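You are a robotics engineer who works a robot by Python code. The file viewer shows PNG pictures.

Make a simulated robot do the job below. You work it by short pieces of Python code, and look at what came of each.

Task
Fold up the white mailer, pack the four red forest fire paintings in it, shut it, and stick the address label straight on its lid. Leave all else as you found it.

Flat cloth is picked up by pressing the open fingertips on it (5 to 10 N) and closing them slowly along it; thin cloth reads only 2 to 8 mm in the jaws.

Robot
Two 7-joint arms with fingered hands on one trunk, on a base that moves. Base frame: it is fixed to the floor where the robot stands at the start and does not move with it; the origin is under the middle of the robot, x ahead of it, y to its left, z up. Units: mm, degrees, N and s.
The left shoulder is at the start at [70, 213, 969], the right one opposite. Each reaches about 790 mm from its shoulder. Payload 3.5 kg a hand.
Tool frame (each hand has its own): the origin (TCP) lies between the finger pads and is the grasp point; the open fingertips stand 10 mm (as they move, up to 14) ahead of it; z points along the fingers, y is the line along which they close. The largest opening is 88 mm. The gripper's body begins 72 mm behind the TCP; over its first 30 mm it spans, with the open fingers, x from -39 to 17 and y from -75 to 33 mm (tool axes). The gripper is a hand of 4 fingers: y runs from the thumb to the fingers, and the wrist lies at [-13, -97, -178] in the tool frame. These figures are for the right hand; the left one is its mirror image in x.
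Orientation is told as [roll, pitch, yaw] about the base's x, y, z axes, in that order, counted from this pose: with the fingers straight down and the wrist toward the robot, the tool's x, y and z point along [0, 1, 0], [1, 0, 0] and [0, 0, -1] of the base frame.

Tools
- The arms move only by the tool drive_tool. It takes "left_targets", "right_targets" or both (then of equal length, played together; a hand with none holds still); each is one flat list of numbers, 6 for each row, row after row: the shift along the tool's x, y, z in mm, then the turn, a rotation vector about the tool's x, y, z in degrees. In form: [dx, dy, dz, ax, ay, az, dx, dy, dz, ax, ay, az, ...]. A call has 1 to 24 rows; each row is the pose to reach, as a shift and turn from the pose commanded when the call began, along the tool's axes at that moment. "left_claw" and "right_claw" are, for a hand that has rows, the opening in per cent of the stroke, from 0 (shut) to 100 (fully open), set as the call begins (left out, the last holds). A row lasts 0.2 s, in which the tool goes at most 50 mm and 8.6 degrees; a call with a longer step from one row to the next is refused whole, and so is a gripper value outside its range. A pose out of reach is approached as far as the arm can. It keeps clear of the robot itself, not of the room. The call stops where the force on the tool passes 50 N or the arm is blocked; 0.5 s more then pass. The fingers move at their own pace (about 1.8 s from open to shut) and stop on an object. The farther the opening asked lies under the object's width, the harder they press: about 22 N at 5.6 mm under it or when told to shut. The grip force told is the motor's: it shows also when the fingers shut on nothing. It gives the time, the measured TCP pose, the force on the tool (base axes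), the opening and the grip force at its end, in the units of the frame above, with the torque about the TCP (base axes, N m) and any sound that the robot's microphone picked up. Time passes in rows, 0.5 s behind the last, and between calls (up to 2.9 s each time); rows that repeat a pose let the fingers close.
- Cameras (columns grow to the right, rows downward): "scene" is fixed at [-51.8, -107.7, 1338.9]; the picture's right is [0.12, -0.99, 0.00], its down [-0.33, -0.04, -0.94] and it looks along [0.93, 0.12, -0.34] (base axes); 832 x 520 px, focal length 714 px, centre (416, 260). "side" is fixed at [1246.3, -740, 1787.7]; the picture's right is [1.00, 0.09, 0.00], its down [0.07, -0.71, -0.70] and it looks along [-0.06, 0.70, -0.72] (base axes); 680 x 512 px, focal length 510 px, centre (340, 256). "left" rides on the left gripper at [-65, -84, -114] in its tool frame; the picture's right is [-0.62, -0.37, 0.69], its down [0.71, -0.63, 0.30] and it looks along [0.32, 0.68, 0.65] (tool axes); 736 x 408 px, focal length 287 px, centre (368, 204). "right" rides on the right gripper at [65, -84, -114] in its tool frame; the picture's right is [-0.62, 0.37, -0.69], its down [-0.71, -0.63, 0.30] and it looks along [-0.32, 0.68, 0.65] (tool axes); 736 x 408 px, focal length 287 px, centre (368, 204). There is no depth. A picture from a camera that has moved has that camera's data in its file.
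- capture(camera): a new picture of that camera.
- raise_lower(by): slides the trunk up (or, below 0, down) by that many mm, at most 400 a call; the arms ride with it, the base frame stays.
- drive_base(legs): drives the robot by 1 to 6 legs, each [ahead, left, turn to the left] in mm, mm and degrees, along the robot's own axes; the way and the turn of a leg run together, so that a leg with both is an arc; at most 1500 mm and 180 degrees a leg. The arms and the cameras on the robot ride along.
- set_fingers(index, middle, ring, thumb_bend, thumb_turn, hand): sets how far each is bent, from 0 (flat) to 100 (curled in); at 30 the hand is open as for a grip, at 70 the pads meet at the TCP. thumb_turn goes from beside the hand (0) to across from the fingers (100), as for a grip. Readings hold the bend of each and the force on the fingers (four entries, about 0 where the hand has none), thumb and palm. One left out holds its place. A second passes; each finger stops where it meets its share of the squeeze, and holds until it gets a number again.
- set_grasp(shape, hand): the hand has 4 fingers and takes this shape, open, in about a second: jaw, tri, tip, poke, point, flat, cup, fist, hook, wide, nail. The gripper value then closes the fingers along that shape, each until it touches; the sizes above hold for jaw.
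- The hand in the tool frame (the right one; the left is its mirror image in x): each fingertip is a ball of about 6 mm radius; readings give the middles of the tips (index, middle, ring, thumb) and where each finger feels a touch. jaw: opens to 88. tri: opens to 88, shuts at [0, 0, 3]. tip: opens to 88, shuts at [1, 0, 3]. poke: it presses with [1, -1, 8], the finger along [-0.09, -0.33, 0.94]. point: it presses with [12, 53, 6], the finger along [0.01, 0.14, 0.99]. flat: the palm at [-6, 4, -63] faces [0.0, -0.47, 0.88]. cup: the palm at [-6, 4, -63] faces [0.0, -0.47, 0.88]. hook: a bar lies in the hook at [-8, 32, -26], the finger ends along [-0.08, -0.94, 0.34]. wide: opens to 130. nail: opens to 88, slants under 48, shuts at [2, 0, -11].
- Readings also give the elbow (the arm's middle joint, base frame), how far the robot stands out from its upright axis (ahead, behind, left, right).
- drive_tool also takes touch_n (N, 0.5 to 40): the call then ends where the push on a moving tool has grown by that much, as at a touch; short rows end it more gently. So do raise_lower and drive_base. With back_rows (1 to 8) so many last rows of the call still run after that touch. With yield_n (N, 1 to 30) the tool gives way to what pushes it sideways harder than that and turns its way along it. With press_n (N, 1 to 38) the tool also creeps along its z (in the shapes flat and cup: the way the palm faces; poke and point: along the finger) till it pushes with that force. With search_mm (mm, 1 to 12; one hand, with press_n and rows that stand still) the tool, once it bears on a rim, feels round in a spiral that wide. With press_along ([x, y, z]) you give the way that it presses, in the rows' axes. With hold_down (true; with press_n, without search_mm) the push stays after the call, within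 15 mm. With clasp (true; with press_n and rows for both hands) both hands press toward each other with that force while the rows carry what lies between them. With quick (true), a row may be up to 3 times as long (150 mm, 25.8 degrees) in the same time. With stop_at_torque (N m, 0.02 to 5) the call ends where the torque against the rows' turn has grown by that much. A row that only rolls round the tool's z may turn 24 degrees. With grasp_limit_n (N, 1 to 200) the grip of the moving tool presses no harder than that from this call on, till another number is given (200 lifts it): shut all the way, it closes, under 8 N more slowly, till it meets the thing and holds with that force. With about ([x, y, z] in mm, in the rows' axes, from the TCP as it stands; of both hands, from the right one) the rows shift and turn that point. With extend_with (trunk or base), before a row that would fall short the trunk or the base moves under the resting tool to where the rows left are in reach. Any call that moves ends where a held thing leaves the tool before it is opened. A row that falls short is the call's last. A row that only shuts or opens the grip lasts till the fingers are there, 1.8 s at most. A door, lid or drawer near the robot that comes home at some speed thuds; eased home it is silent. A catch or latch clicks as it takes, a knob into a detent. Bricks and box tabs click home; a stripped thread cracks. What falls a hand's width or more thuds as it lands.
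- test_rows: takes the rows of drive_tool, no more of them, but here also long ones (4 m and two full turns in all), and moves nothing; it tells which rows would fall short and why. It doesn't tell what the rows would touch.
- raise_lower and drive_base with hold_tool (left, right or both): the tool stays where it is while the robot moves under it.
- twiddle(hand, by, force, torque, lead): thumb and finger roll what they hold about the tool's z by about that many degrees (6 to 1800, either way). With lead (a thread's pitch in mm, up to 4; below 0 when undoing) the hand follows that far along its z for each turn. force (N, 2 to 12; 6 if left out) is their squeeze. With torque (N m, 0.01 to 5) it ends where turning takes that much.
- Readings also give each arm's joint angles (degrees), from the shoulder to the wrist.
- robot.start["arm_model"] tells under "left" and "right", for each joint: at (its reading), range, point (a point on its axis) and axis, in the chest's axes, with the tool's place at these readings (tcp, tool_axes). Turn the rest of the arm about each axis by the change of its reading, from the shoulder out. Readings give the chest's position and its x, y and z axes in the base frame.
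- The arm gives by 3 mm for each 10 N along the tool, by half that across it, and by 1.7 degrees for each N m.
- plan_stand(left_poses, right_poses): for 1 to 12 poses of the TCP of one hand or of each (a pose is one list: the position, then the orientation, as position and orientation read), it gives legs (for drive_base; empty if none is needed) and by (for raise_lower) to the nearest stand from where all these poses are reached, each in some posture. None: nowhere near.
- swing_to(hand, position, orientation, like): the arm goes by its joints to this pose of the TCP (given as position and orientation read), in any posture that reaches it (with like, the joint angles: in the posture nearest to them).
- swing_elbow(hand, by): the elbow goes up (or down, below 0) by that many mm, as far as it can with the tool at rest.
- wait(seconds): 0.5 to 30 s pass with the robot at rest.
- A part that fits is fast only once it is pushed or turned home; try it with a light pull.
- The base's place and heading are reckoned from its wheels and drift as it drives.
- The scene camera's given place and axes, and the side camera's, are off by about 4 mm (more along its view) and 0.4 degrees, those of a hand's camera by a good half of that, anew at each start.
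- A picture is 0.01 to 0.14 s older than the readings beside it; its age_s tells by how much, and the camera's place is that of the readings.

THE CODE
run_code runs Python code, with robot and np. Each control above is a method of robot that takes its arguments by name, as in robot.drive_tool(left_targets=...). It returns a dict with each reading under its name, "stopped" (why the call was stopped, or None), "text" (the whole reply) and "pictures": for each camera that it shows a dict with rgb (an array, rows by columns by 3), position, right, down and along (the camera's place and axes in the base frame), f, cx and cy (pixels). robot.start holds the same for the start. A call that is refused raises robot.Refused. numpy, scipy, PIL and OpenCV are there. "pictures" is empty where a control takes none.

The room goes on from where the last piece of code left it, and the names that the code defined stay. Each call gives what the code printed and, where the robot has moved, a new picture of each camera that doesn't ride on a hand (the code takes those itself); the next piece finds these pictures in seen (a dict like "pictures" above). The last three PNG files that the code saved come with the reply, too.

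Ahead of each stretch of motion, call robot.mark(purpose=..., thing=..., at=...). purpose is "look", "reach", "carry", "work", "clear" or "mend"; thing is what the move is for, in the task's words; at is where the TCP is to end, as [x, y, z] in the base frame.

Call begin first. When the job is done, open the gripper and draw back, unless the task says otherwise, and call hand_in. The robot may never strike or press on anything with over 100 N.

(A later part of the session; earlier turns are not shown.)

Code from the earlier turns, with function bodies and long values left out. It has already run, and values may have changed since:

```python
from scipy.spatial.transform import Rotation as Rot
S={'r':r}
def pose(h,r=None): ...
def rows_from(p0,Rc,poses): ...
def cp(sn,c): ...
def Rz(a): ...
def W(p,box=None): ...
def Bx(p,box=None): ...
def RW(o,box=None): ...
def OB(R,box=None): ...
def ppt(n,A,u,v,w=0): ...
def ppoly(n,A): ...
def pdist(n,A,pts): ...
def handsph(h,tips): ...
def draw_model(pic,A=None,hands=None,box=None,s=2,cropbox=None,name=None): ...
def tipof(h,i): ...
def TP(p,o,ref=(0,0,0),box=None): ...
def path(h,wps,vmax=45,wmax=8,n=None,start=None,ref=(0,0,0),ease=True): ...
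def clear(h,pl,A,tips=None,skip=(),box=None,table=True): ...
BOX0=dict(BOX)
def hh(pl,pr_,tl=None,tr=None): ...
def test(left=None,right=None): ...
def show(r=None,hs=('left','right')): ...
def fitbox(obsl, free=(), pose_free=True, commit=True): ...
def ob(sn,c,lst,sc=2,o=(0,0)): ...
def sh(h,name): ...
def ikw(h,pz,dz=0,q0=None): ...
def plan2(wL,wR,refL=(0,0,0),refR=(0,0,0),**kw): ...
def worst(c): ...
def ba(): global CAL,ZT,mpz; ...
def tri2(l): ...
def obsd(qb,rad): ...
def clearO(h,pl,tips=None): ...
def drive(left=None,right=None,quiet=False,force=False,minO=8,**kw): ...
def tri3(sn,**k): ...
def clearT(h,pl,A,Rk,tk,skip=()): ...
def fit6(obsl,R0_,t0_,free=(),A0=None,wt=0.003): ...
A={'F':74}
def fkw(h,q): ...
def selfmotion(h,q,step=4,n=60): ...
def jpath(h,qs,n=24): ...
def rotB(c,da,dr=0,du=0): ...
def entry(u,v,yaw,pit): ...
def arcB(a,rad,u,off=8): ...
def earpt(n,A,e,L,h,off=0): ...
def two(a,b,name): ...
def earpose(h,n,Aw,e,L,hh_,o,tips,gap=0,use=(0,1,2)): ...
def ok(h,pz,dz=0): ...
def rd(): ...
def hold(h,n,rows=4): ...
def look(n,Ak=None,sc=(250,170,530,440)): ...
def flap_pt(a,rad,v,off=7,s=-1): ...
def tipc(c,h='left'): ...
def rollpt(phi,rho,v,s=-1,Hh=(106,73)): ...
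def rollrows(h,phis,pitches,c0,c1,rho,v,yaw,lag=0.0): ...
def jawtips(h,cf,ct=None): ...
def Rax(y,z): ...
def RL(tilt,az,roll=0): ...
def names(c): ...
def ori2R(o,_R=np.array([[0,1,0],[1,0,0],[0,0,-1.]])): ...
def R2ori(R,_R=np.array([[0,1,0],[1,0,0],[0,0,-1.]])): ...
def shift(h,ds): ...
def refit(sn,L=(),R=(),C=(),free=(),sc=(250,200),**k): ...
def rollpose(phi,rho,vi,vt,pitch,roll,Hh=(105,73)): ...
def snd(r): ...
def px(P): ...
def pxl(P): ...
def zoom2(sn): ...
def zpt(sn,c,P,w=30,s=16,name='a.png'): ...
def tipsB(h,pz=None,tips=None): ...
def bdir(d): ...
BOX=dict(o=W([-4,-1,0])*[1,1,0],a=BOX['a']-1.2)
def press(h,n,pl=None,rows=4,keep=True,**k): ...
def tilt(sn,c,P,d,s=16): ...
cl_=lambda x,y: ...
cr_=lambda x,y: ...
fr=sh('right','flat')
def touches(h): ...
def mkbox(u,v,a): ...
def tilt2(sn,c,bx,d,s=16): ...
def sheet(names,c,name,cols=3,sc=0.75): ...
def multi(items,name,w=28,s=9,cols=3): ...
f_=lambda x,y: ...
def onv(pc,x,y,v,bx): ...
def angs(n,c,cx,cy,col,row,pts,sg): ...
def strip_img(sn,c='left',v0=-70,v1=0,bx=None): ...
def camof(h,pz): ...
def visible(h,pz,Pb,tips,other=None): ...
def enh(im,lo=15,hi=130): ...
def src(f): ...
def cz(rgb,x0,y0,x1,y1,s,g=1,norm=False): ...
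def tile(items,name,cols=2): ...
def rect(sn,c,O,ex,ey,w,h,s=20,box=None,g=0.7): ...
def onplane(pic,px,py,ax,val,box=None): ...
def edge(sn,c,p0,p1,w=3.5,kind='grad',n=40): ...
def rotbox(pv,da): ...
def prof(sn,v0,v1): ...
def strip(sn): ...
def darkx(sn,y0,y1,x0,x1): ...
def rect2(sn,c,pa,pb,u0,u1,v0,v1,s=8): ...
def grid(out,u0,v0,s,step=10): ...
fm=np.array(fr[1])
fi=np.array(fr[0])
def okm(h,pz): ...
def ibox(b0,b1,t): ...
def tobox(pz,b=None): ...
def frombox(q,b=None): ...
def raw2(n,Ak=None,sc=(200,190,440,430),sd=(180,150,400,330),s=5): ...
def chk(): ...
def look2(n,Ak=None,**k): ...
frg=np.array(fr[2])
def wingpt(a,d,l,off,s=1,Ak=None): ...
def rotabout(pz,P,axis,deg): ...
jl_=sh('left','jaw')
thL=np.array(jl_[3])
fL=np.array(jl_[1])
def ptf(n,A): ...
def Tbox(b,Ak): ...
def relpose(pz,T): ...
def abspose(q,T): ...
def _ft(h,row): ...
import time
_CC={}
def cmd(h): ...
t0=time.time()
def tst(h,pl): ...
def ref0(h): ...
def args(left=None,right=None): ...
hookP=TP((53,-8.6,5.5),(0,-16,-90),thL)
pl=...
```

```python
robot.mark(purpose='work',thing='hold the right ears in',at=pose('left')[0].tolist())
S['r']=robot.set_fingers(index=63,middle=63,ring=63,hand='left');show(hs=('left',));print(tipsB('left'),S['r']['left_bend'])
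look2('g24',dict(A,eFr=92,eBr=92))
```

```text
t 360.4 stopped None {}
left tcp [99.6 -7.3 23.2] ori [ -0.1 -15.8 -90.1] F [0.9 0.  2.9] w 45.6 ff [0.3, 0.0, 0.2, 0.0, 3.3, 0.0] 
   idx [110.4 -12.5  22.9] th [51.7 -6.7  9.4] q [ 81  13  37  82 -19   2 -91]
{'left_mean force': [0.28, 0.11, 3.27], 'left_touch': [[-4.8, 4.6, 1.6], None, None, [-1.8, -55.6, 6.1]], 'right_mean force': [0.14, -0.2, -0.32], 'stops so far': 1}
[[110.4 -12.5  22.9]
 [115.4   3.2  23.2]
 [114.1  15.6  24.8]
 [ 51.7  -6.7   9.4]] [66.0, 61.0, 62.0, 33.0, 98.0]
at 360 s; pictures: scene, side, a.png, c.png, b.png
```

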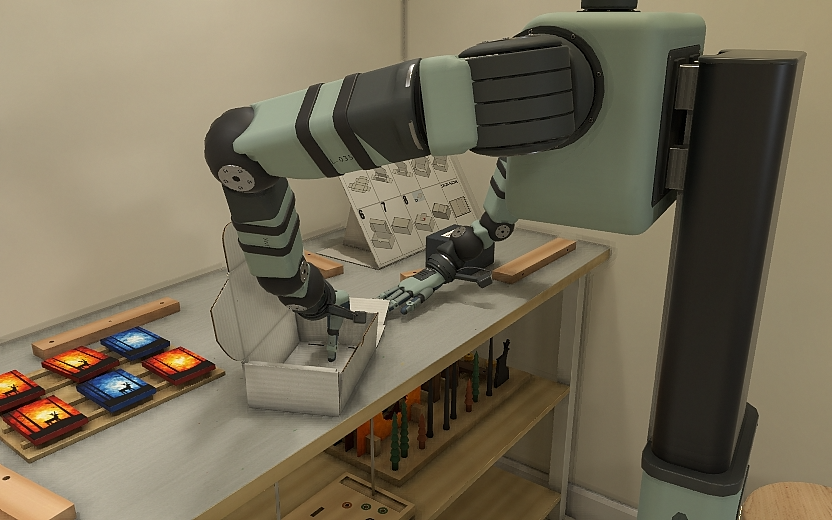

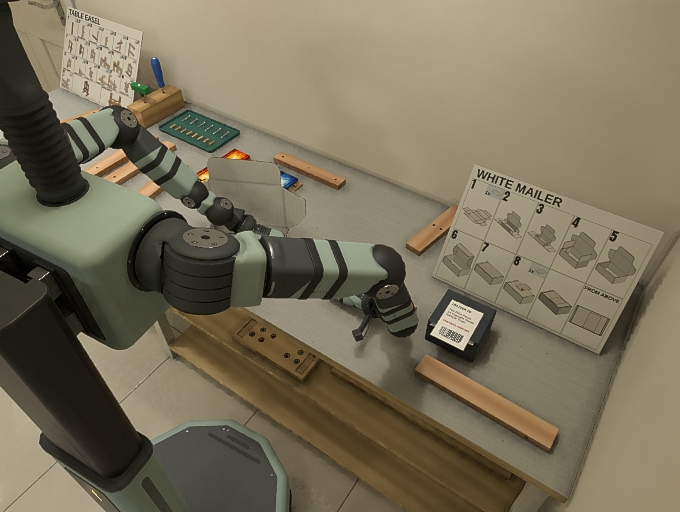

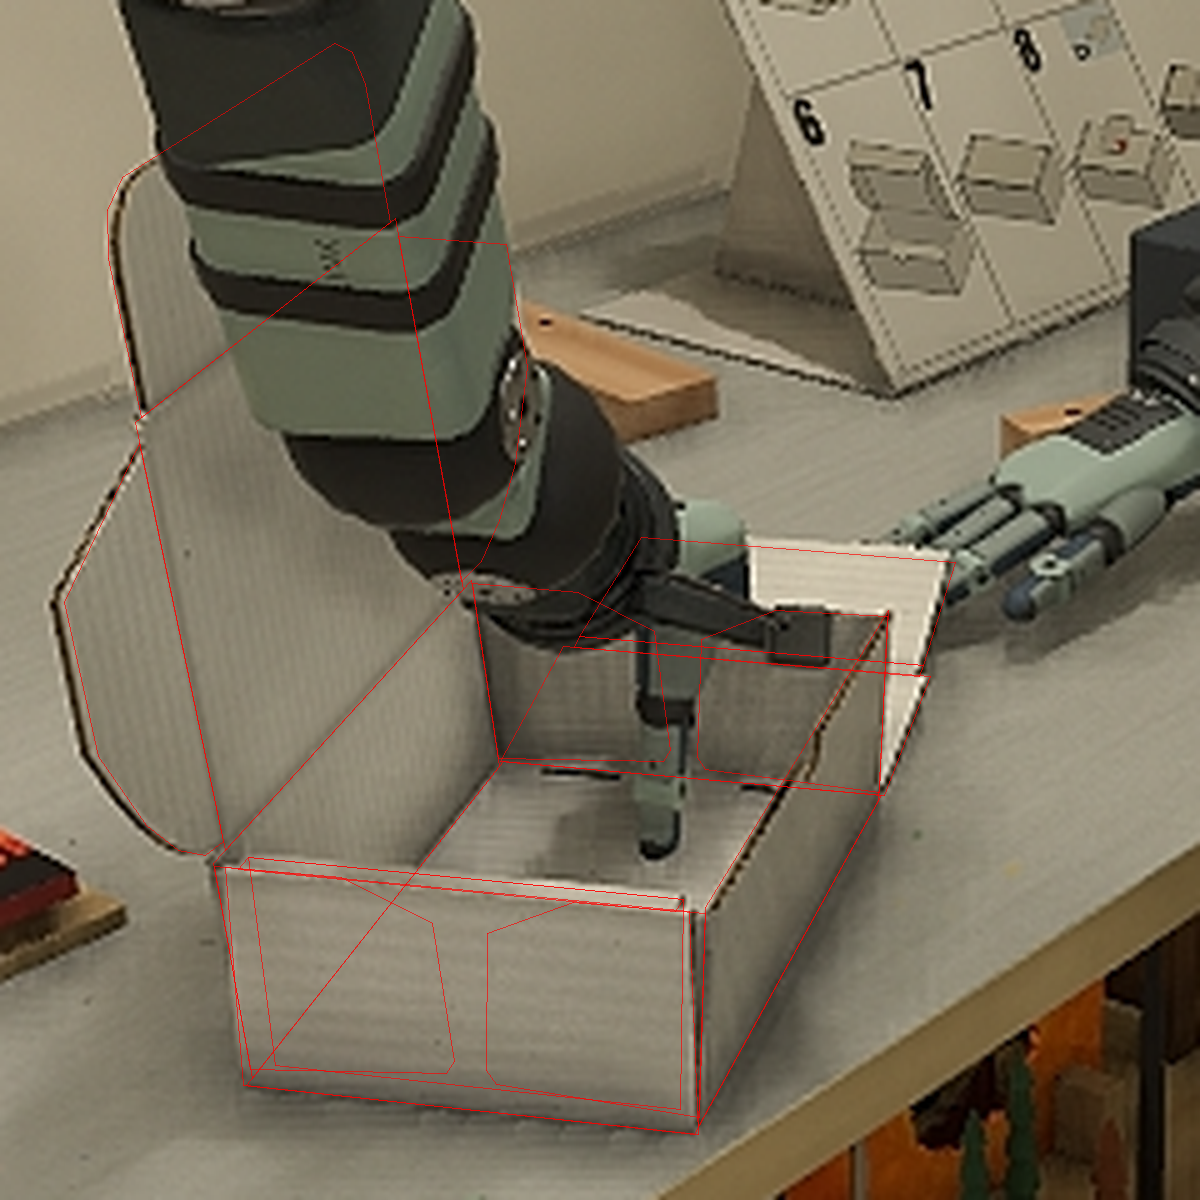

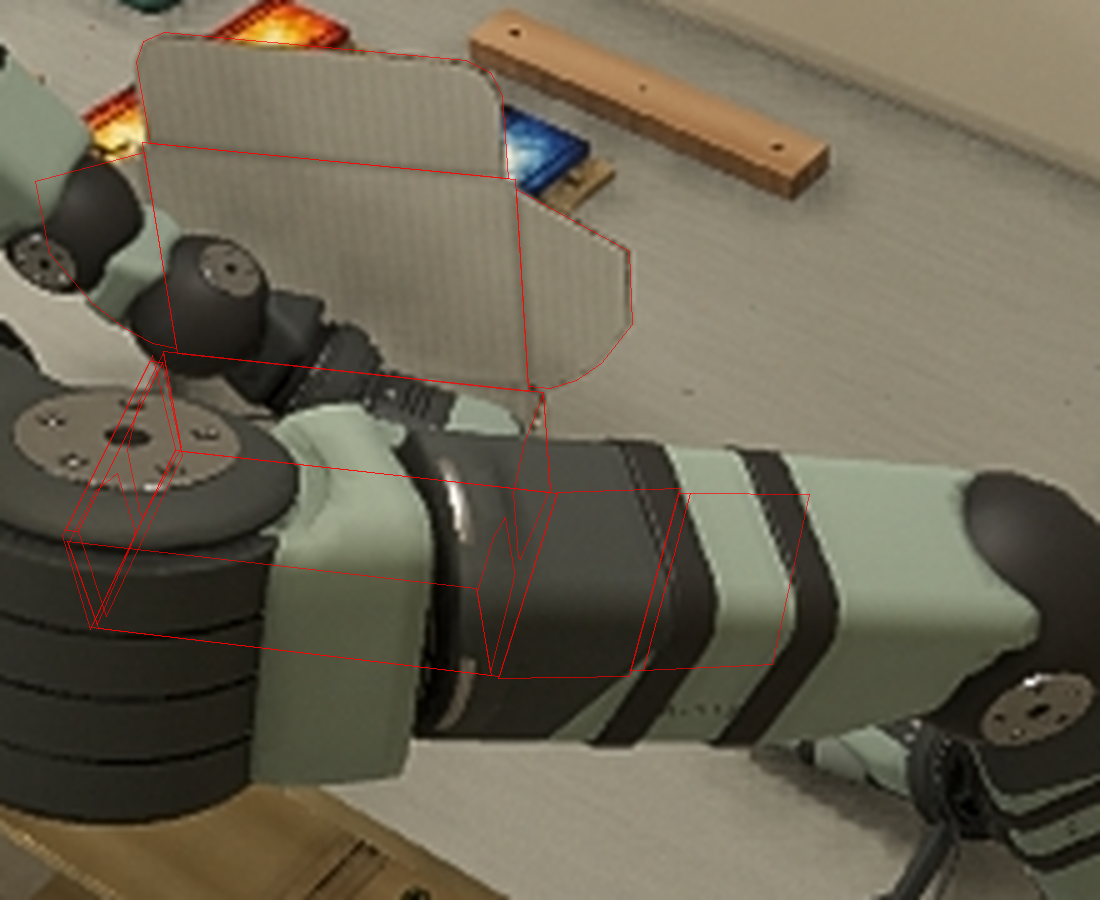

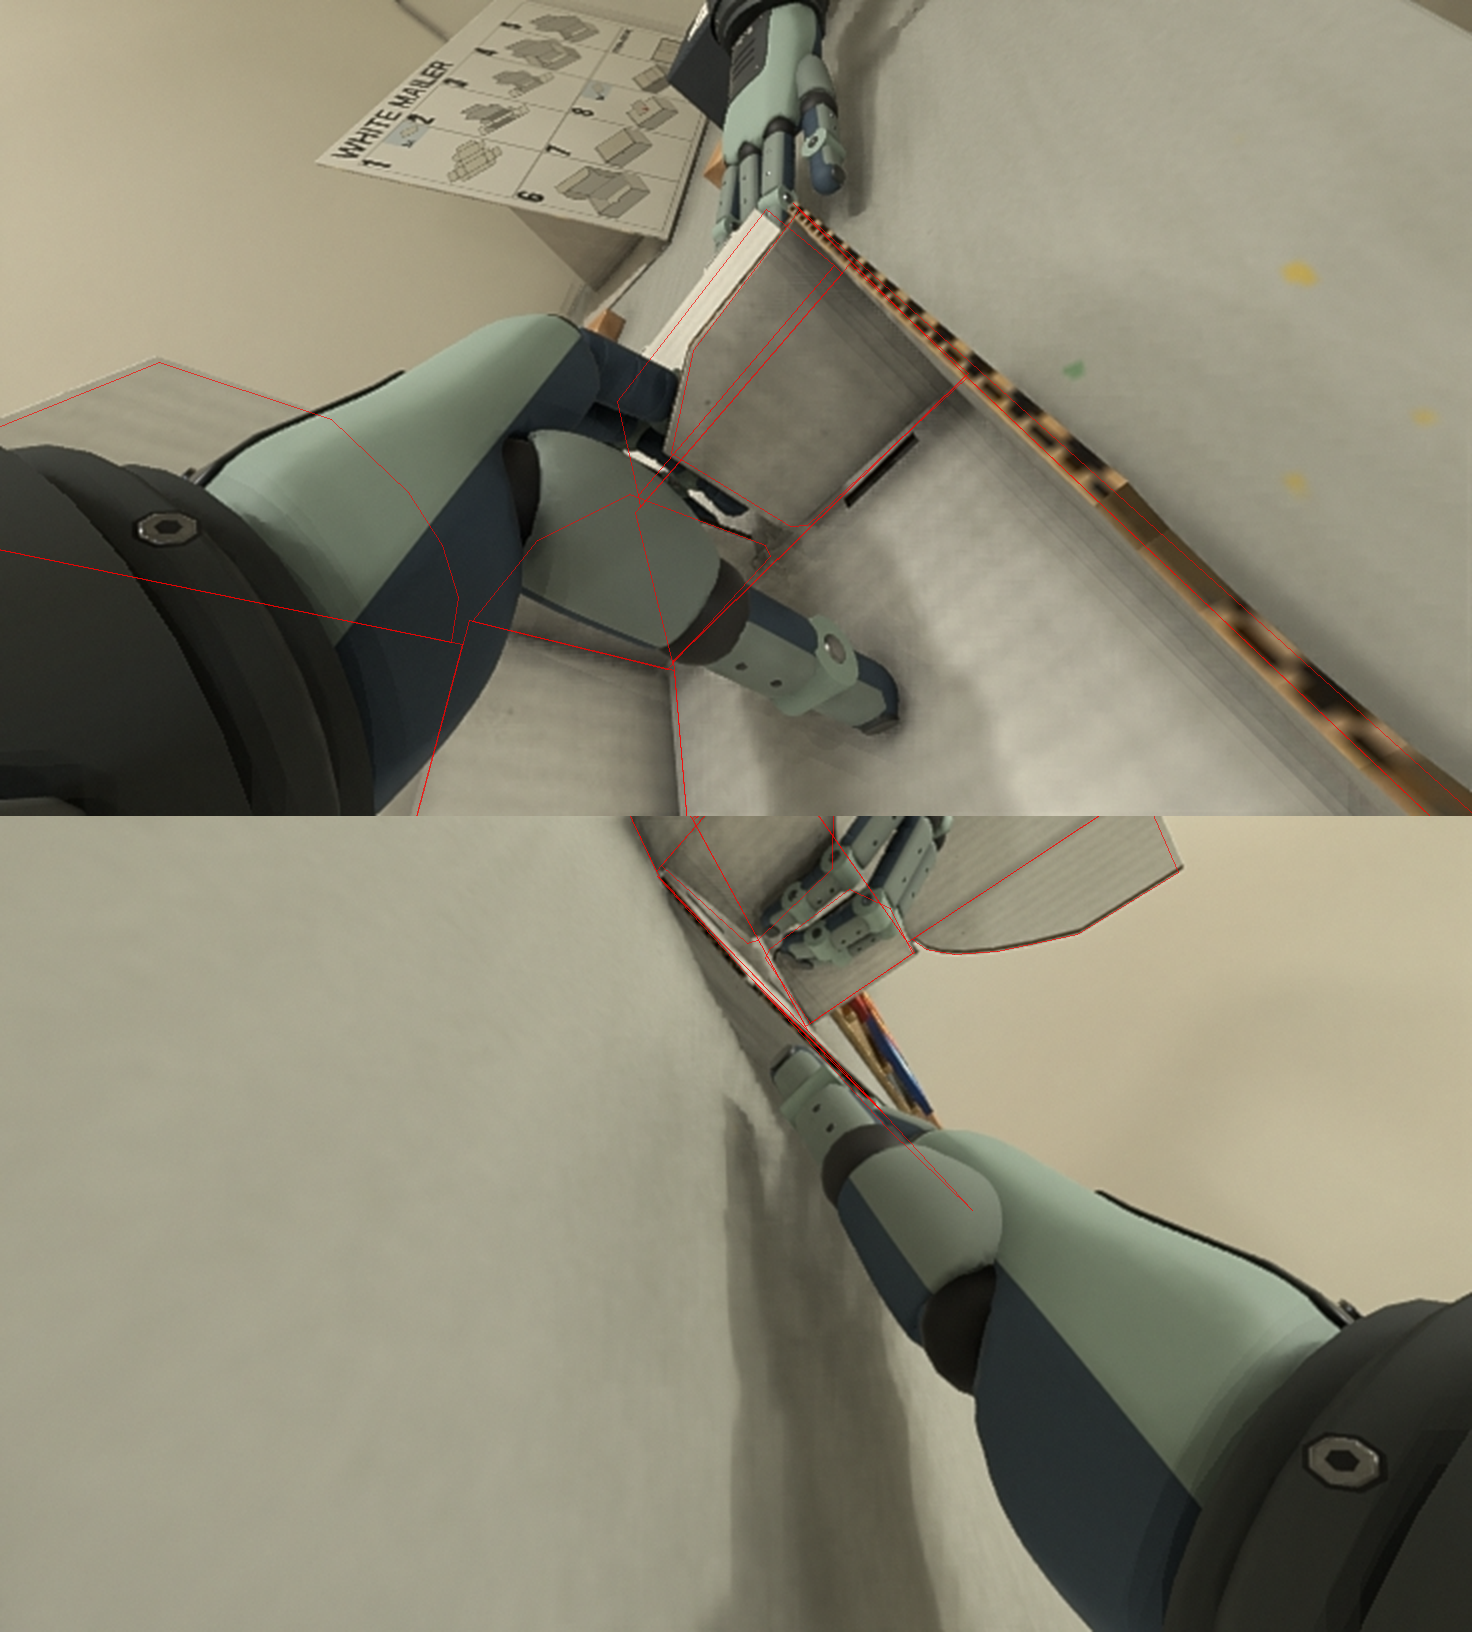

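```python
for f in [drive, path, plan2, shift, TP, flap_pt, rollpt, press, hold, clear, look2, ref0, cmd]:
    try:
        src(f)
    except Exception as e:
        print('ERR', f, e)
print(A)
print(BOX, BOX0)
show()
```

```text
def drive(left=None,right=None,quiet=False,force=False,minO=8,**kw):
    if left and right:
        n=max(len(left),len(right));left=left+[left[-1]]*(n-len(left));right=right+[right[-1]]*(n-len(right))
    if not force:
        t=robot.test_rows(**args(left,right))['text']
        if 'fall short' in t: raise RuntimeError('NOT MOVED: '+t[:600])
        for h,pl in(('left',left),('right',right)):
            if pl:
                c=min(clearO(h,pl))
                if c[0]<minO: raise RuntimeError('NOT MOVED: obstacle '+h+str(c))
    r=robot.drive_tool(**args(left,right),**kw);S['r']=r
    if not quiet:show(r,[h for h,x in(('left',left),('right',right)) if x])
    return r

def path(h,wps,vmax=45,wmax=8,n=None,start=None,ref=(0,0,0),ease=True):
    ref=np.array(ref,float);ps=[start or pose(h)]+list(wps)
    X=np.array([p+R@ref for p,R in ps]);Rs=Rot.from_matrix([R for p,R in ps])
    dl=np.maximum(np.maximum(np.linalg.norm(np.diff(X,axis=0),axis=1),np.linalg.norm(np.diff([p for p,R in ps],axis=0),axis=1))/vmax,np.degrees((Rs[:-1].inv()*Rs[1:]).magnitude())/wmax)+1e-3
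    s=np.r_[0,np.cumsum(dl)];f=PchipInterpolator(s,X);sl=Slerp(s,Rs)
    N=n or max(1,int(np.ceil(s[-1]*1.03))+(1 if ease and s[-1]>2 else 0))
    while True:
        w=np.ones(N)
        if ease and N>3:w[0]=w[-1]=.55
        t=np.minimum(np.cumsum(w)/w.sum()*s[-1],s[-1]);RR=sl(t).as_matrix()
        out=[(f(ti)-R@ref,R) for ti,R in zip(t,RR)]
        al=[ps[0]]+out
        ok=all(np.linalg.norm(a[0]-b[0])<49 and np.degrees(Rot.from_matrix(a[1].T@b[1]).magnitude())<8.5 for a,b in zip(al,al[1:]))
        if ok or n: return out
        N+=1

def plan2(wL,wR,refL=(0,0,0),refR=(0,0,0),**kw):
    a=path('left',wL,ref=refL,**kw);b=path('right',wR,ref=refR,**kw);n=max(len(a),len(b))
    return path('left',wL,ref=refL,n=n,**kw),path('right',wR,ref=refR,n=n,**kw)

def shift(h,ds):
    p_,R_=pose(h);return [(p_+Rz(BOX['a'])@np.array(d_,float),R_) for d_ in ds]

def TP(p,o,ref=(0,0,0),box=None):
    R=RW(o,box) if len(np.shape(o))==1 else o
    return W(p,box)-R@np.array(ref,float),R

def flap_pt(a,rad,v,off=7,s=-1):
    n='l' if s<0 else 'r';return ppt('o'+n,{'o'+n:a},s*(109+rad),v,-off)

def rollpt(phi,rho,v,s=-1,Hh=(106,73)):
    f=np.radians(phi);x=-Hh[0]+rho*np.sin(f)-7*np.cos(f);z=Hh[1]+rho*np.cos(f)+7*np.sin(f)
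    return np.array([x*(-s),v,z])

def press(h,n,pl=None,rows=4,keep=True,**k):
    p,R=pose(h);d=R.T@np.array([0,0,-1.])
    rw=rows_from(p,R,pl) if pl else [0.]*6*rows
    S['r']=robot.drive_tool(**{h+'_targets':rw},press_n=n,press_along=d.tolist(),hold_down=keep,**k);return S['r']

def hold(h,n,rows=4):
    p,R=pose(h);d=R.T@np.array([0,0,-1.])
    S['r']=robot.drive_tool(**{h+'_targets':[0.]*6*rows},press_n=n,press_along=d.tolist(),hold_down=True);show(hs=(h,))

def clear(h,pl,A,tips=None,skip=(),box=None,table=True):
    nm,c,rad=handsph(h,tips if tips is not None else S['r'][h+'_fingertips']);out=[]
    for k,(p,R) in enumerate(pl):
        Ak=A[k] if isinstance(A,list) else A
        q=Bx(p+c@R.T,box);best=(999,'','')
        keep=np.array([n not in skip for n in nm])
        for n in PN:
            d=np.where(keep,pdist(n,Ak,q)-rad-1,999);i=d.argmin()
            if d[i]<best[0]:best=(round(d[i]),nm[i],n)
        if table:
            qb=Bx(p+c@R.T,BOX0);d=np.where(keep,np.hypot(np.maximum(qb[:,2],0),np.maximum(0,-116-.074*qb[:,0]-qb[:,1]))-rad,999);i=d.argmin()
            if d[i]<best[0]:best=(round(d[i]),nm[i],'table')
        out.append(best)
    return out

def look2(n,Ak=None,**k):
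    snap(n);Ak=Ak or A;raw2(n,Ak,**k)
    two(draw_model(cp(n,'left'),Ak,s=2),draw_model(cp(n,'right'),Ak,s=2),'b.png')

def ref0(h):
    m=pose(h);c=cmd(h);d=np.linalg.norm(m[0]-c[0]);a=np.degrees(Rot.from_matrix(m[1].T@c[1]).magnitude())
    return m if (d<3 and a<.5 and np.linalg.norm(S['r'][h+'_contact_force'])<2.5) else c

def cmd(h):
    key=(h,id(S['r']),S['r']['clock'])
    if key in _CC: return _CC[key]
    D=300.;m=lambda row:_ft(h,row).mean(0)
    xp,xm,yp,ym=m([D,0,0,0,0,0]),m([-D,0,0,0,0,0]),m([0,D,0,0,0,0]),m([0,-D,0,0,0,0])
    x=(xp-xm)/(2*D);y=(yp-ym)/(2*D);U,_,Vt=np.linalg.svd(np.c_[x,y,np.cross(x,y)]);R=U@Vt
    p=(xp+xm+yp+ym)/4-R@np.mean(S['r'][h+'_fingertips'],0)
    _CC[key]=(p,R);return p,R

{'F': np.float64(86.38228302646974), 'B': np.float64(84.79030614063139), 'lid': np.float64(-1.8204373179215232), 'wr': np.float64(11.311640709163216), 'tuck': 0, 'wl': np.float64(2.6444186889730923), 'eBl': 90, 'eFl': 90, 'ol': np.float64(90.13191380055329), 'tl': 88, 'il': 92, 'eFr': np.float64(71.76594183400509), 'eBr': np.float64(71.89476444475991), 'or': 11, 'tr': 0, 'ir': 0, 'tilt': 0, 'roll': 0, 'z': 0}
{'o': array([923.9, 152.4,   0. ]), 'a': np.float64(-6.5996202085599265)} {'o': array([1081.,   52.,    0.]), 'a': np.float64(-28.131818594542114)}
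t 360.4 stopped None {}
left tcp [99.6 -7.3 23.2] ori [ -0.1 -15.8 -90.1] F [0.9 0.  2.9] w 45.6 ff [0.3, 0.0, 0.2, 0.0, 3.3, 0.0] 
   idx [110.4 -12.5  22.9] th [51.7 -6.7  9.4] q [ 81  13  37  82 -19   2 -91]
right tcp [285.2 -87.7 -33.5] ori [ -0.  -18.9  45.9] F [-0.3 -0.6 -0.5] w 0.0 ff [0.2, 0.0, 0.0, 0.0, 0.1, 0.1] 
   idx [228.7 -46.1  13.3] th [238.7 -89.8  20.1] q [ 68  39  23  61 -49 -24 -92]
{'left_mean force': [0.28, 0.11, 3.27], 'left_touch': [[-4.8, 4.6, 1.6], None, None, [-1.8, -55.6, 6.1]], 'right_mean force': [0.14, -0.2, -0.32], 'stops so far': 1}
at 360 s; pictures: none, as the robot has not moved
```

```python
Ak=dict(A);Ak['eFr']=Ak['eBr']=90
look2('h0',Ak)
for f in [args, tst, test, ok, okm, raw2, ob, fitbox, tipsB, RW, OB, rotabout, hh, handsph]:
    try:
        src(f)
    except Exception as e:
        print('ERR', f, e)
print(fm, fi, frg, fr, jl_, thL, fL)
```

```text
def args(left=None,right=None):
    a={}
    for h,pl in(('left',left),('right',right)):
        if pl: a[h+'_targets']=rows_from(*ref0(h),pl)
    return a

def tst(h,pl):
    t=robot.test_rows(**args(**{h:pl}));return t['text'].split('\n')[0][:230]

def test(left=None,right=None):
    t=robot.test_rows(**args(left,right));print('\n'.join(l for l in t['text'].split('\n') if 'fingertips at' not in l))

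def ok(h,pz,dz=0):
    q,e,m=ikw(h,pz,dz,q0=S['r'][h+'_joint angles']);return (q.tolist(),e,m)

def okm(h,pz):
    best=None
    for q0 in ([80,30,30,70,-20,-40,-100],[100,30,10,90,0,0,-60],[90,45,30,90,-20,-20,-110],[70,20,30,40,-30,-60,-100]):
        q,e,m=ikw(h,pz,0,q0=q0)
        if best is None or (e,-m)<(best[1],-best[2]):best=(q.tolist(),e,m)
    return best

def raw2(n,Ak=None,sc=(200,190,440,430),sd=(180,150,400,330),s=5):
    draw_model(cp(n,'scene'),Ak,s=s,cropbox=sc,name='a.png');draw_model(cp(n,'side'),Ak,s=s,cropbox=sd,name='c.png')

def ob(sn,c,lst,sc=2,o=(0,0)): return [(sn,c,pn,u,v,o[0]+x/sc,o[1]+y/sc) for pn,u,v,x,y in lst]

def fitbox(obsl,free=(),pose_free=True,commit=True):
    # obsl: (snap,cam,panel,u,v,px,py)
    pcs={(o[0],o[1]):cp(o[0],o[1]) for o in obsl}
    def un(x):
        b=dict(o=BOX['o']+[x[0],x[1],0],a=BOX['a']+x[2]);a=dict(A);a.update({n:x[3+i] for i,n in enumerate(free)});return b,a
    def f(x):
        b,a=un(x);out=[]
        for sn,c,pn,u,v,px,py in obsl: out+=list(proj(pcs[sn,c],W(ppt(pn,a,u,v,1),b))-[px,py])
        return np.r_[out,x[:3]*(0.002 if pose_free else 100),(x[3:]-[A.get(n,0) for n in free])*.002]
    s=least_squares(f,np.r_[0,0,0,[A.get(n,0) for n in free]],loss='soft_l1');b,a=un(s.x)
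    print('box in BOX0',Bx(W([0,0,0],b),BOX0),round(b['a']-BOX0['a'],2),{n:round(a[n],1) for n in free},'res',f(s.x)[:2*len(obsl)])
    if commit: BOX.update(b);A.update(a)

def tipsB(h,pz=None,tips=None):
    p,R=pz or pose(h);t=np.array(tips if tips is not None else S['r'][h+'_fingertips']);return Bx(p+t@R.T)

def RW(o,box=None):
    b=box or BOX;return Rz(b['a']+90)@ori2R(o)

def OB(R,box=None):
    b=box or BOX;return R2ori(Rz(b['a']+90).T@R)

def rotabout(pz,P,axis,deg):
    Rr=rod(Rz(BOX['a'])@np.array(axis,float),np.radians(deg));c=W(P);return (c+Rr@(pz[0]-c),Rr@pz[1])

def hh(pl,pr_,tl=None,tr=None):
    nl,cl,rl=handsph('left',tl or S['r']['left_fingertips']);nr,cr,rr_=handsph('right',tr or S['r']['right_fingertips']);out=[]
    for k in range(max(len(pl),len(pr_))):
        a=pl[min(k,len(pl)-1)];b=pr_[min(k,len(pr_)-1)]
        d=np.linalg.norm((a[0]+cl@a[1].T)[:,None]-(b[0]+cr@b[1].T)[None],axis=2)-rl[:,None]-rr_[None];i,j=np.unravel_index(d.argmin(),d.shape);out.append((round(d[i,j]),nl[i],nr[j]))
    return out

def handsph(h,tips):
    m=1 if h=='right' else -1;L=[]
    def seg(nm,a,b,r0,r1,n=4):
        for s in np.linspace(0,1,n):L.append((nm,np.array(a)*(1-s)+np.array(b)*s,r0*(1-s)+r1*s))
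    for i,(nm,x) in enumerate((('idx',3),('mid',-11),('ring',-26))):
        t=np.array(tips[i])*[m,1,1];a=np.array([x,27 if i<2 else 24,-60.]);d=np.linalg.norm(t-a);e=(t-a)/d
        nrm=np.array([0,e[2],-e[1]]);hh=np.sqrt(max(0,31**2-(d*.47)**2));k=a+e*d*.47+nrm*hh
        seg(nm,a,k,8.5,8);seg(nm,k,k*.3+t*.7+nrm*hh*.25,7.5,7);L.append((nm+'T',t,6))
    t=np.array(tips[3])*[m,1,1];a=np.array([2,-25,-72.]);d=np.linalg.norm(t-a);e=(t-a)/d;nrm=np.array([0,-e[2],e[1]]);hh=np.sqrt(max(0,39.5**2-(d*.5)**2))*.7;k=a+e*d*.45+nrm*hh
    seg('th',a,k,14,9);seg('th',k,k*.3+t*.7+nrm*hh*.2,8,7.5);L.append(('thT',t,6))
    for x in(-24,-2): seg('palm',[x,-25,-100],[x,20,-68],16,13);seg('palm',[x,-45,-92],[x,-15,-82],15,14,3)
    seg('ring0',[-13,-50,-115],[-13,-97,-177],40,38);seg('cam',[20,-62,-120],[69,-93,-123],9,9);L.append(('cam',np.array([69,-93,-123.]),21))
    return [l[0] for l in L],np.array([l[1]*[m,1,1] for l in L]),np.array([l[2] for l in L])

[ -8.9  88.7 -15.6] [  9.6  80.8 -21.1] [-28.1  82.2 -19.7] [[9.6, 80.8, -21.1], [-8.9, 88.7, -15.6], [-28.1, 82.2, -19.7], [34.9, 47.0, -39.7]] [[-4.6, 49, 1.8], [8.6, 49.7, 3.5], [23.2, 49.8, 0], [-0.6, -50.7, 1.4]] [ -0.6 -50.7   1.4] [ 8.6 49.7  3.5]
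at 361 s; pictures: a.png, c.png, b.png
```

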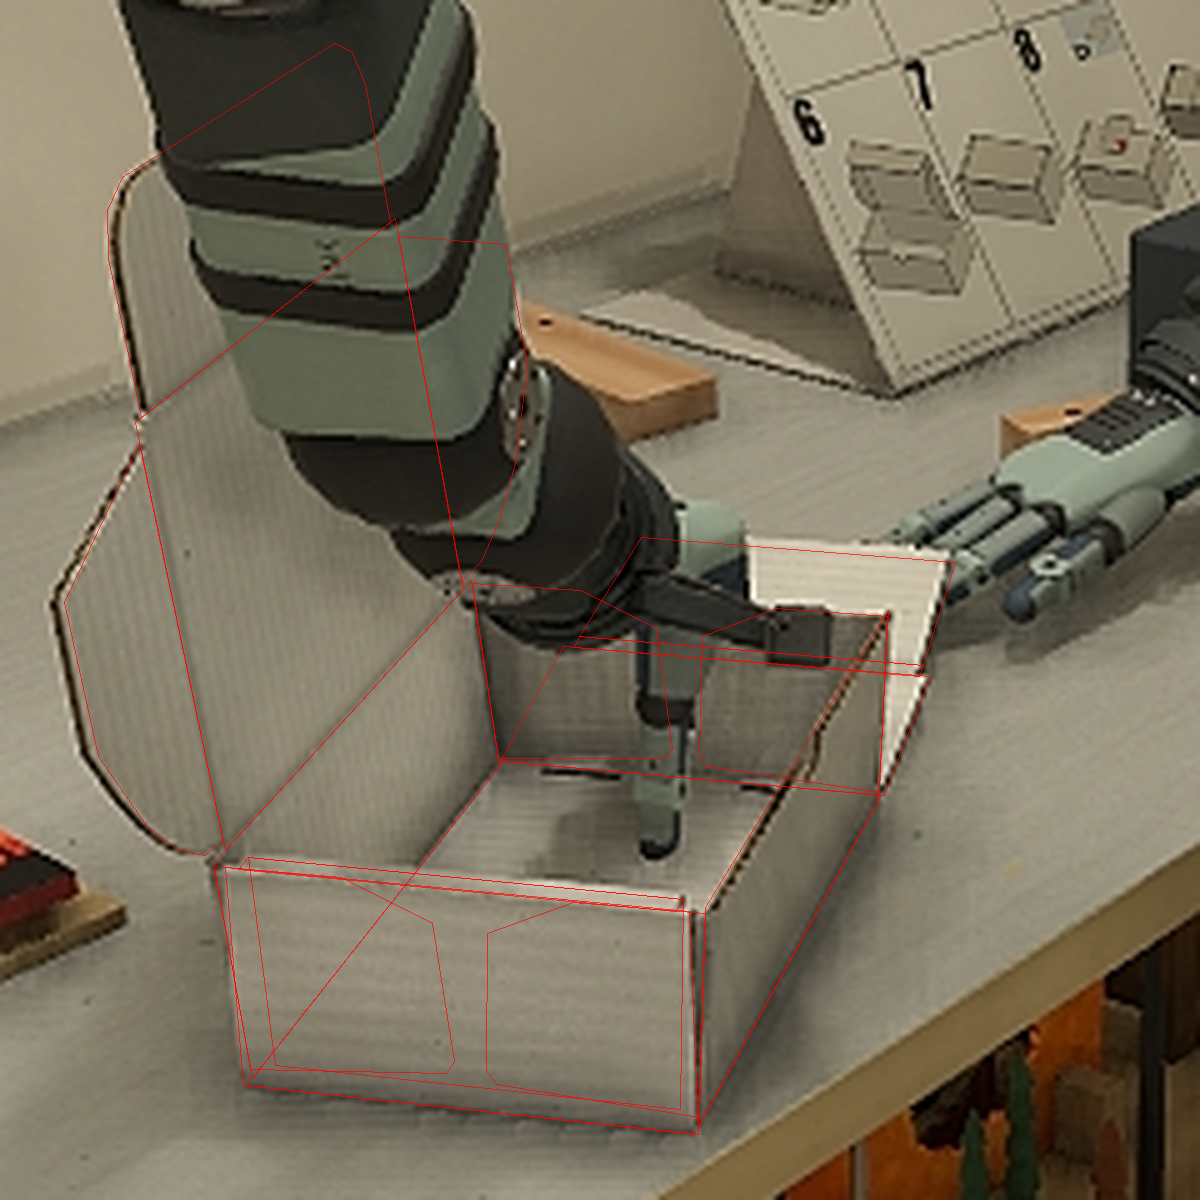

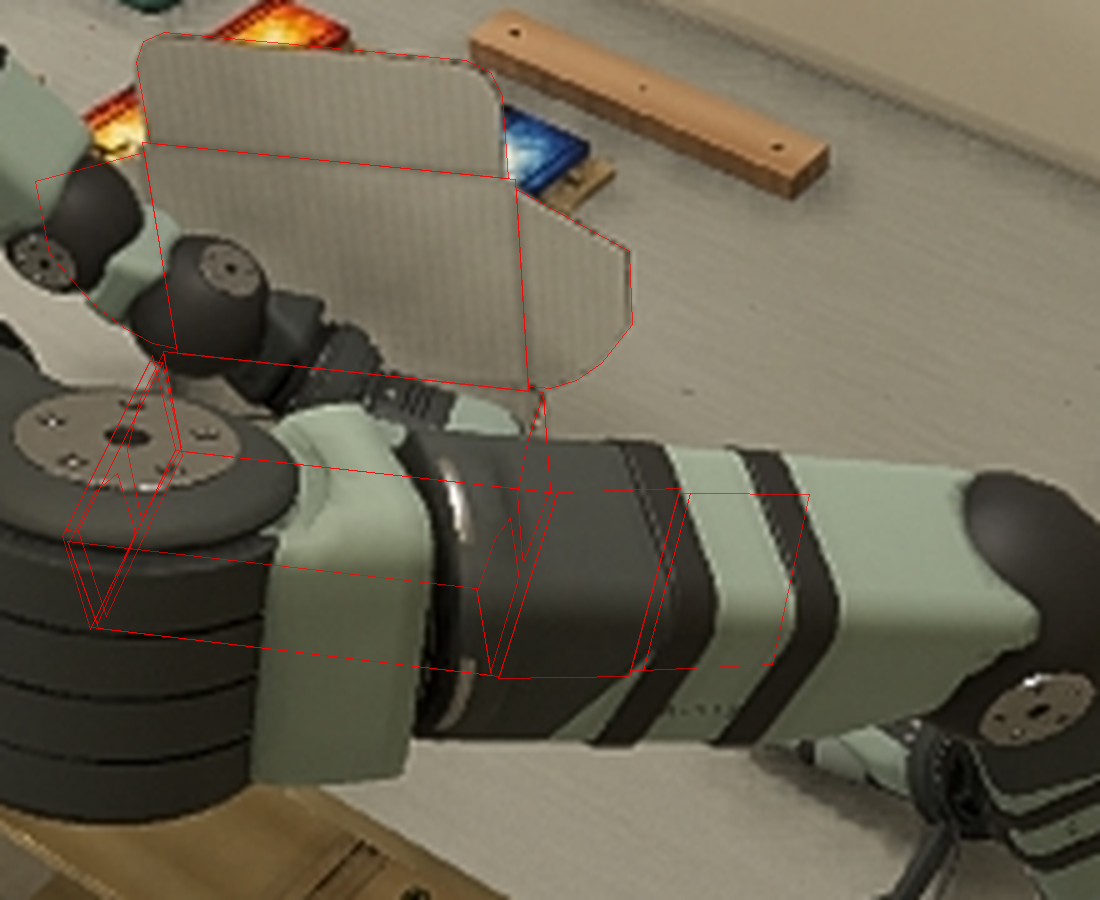

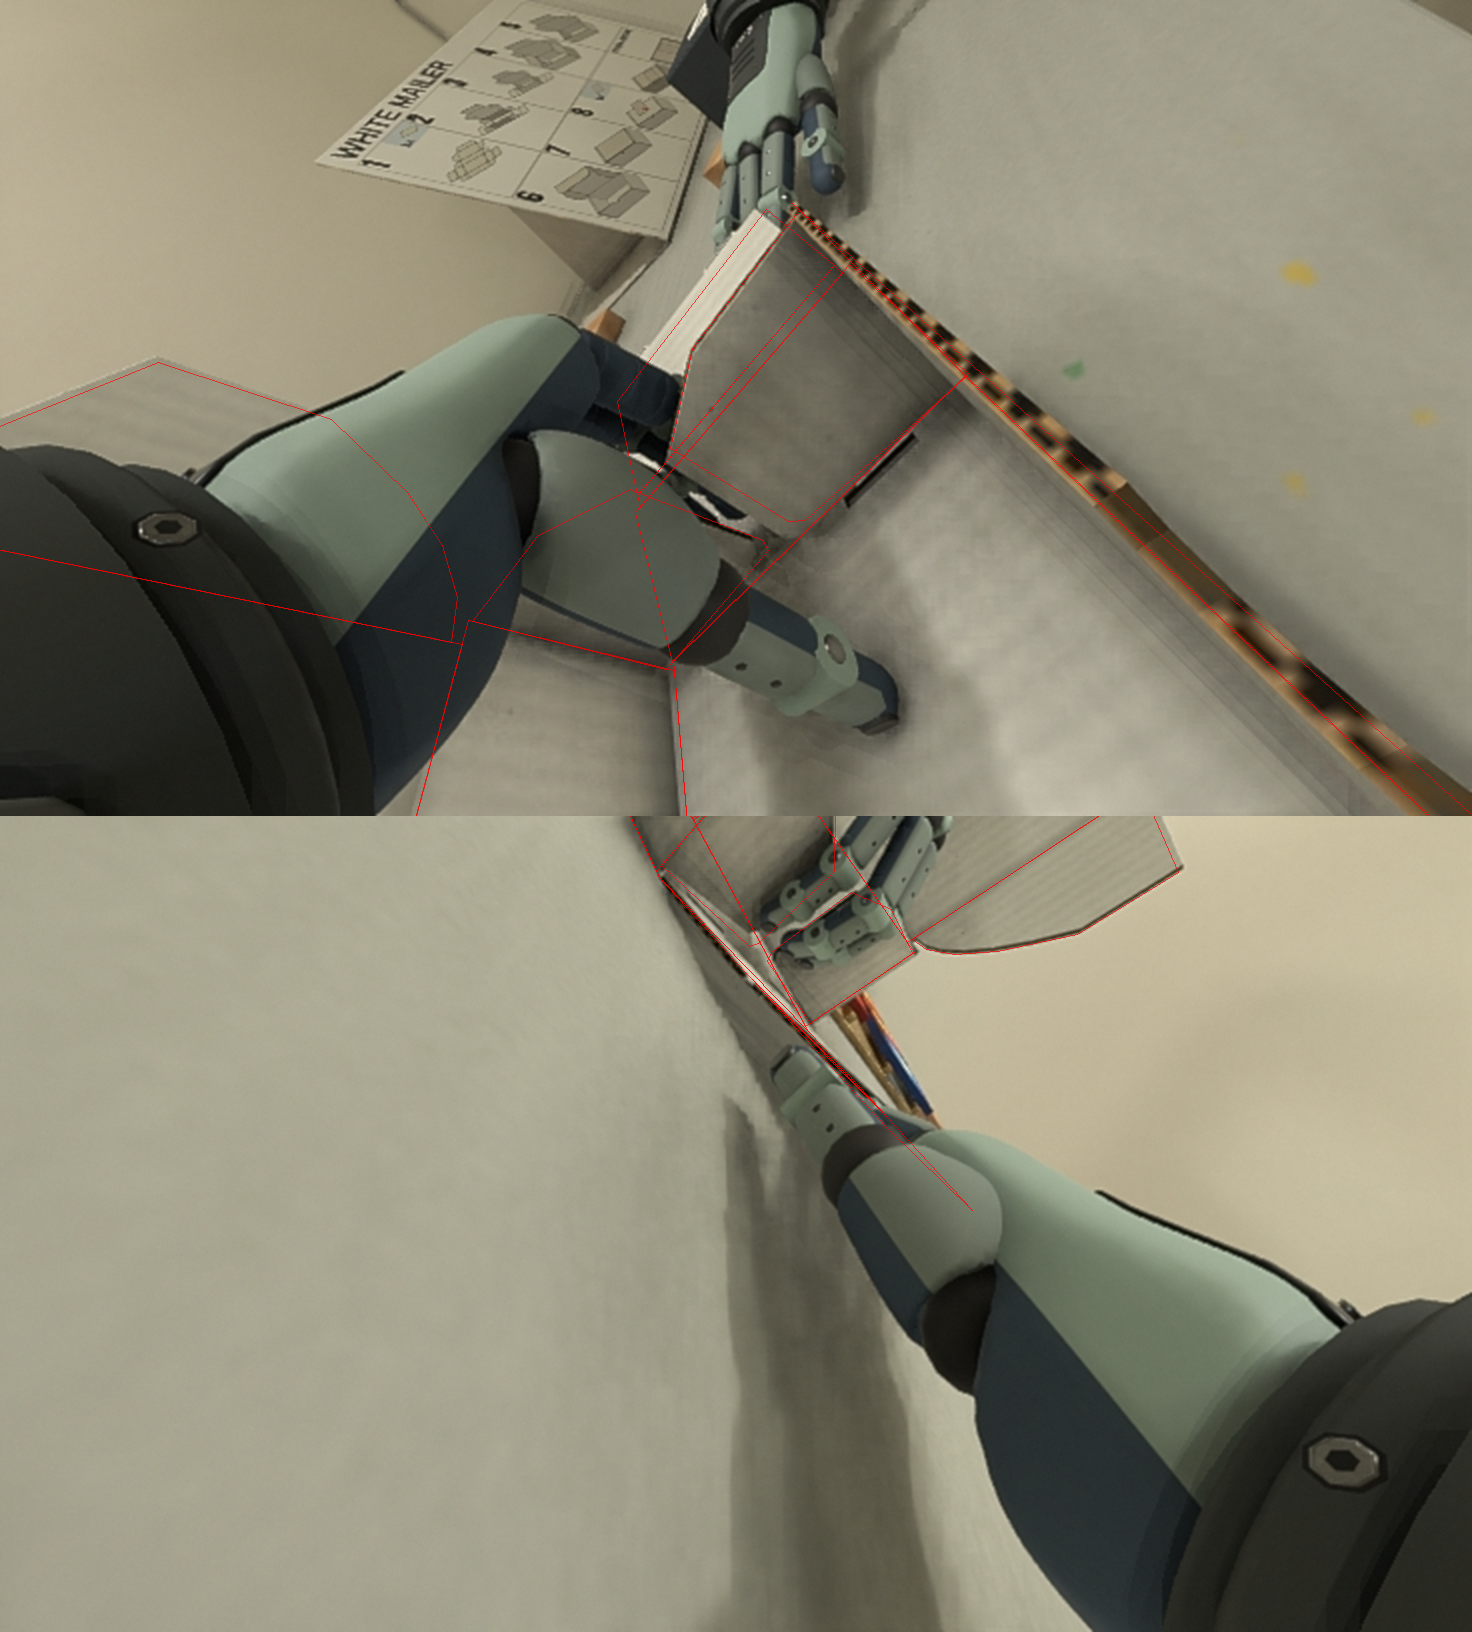

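```python
A['eFr']=A['eBr']=90
pR0=pose('right');print(tipsB('right'))
wps=[];As=[]
for a,rad,v,pit,yaw in [(16,124,-27,-19,46),(24,120,-25,-19,48),(35,114,-21,-19,55),(48,110,-18,-19,65),(61,108,-15,-19,75)]:
    wps.append(TP(flap_pt(a,rad,v,8,1),(0,pit,yaw),fm));Ak=dict(A);Ak['or']=a;As.append(Ak)
    print(a,tipsB('right',wps[-1]).round(0).tolist(),ok('right',wps[-1]))
print(clear('right',wps,As))
print(clearO('right',wps))
print(hh([pose('left')],wps))
print(clear('left',[pose('left')]*5,As,skip=('thT','th')))
nm,c,rad=handsph('left',S['r']['left_fingertips']);p,R=pose('left');q=Bx(p+c@R.T)
for a in (55,60,65,70):
    Ak=dict(A);Ak['or']=a
    d=np.minimum(np.minimum(pdist('or',Ak,q),pdist('ir',Ak,q)),pdist('tr',Ak,q))-rad-1;print(a,d.min(),nm[d.argmin()],q[d.argmin()])
plR=path('right',wps,vmax=22,wmax=5,ref=fm);print(len(plR),tst('right',plR),min(clearO('right',plR)))
print(Bx(cmd('left')[0]),OB(cmd('left')[1]))
```

```text
[[228.7 -46.1  13.3]
 [235.8 -27.4   6.4]
 [252.8 -18.6  12.8]
 [238.7 -89.8  20.1]]
16 [[224.0, -47.0, 31.0], [231.0, -28.0, 24.0], [248.0, -19.0, 30.0], [235.0, -90.0, 38.0]] ([73, 42, 23, 68, -45, -24, -96], 0, 39)
24 [[217.0, -45.0, 46.0], [223.0, -26.0, 39.0], [240.0, -17.0, 45.0], [228.0, -88.0, 53.0]] ([77, 41, 21, 71, -45, -24, -96], 0, 39)
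35 [[204.0, -41.0, 63.0], [208.0, -22.0, 56.0], [224.0, -10.0, 63.0], [221.0, -83.0, 70.0]] ([80, 39, 19, 69, -44, -30, -96], 0, 40)
48 [[189.0, -39.0, 81.0], [190.0, -19.0, 74.0], [203.0, -5.0, 80.0], [213.0, -77.0, 87.0]] ([81, 35, 20, 64, -44, -40, -95], 0, 40)
61 [[173.0, -35.0, 95.0], [170.0, -15.0, 88.0], [180.0, 1.0, 94.0], [203.0, -68.0, 102.0]] ([80, 31, 24, 56, -45, -51, -94], 0, 39)
[(-6, 'idx', 'ir'), (-5, 'idx', 'ir'), (-3, 'idxT', 'ir'), (-1, 'idxT', 'ir'), (3, 'idxT', 'ir')]
[(44, 'ring0', 'disp'), (56, 'ring0', 'block'), (60, 'ring0', 'block'), (68, 'ring0', 'block'), (84, 'ring0', 'block')]
[(104, 'idx', 'idxT'), (95, 'idx', 'idxT'), (81, 'idx', 'midT'), (64, 'idx', 'midT'), (46, 'idx', 'midT')]
[(-2, 'idxT', 'eFr'), (-2, 'idxT', 'eFr'), (-2, 'idxT', 'eFr'), (-2, 'idxT', 'eFr'), (-2, 'idxT', 'eFr')]
55 0.5080484621260206 midT [115.4   3.2  23.2]
60 -1.4285282485966357 midT [115.4   3.2  23.2]
65 -3.407507223494096 midT [115.4   3.2  23.2]
70 -5.413827237627201 midT [115.4   3.2  23.2]
9 every row is in reach (39, 'ring0', 'disp')
[99.4 -8.2 23.7] [ -0.1 -16.  -90. ]
at 361 s; pictures: scene, side
```

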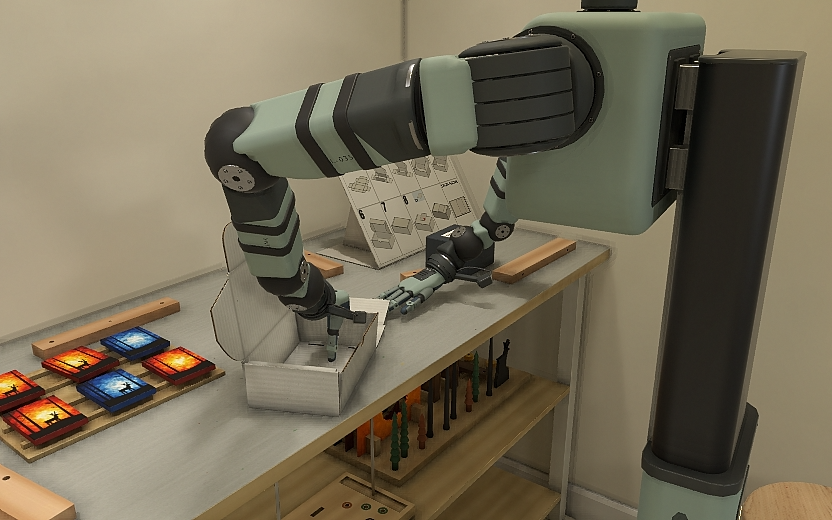

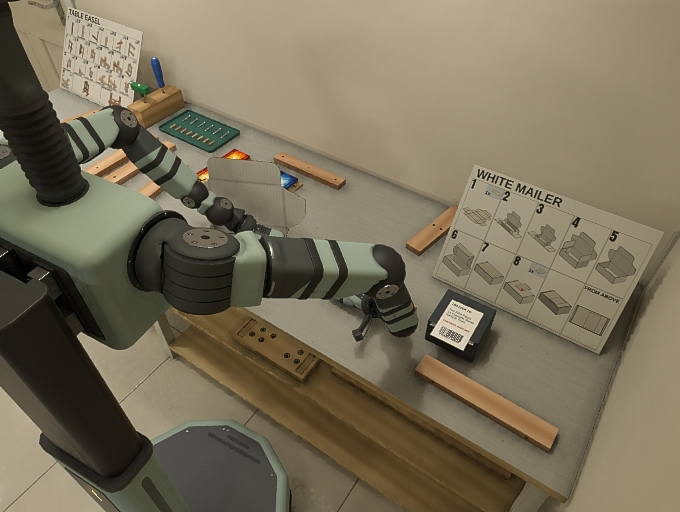

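```python
pc,Rc=cmd('left');plL=[(pc+[0,0,-2.2],Rc)]*len(plR)
robot.mark(purpose='work',thing='white mailer: right side flap',at=plR[-1][0].tolist())
r=drive(left=plL,right=plR)
A['or']=58
look2('h1')
```

```text
t 361.3 stopped stopped in row 2 (left hand): the held thing left the tool; the commanded pose is now the measured one {}
left tcp [99.3 -7.4 23.8] ori [ -0.1 -15.7 -90.2] F [0.2 0.3 0.4] w 49.9 ff [0.1, 0.0, 0.1, 0.0, 0.4, 0.0] 
   idx [113.8 -12.3  24.8] th [51.3 -6.7 10.1] q [ 82  13  37  82 -18   2 -91]
right tcp [285.1 -85.1 -33.9] ori [  0.1 -18.9  45.9] F [ 0.6 -0.8 -0.6] w 0.0 ff [0.2, 0.0, 0.1, 0.0, 0.1, 0.0] 
   idx [228.6 -43.4  12.9] th [238.7 -87.1  19.8] q [ 68  39  23  61 -49 -24 -92]
{'left_touch': [None, None, None, [-0.7, -51.1, 7.3]], "left joints allow a turn about the tool's z of": [130.0, -150.0], "right joints allow a turn about the tool's z of": [210.0, -140.0], 'stops so far': 1, 'stopped in row 2 (left hand)': 'the held thing left the tool; the commanded pose is now the measured one'}
at 361 s; pictures: scene, side, a.png, c.png, b.png
```

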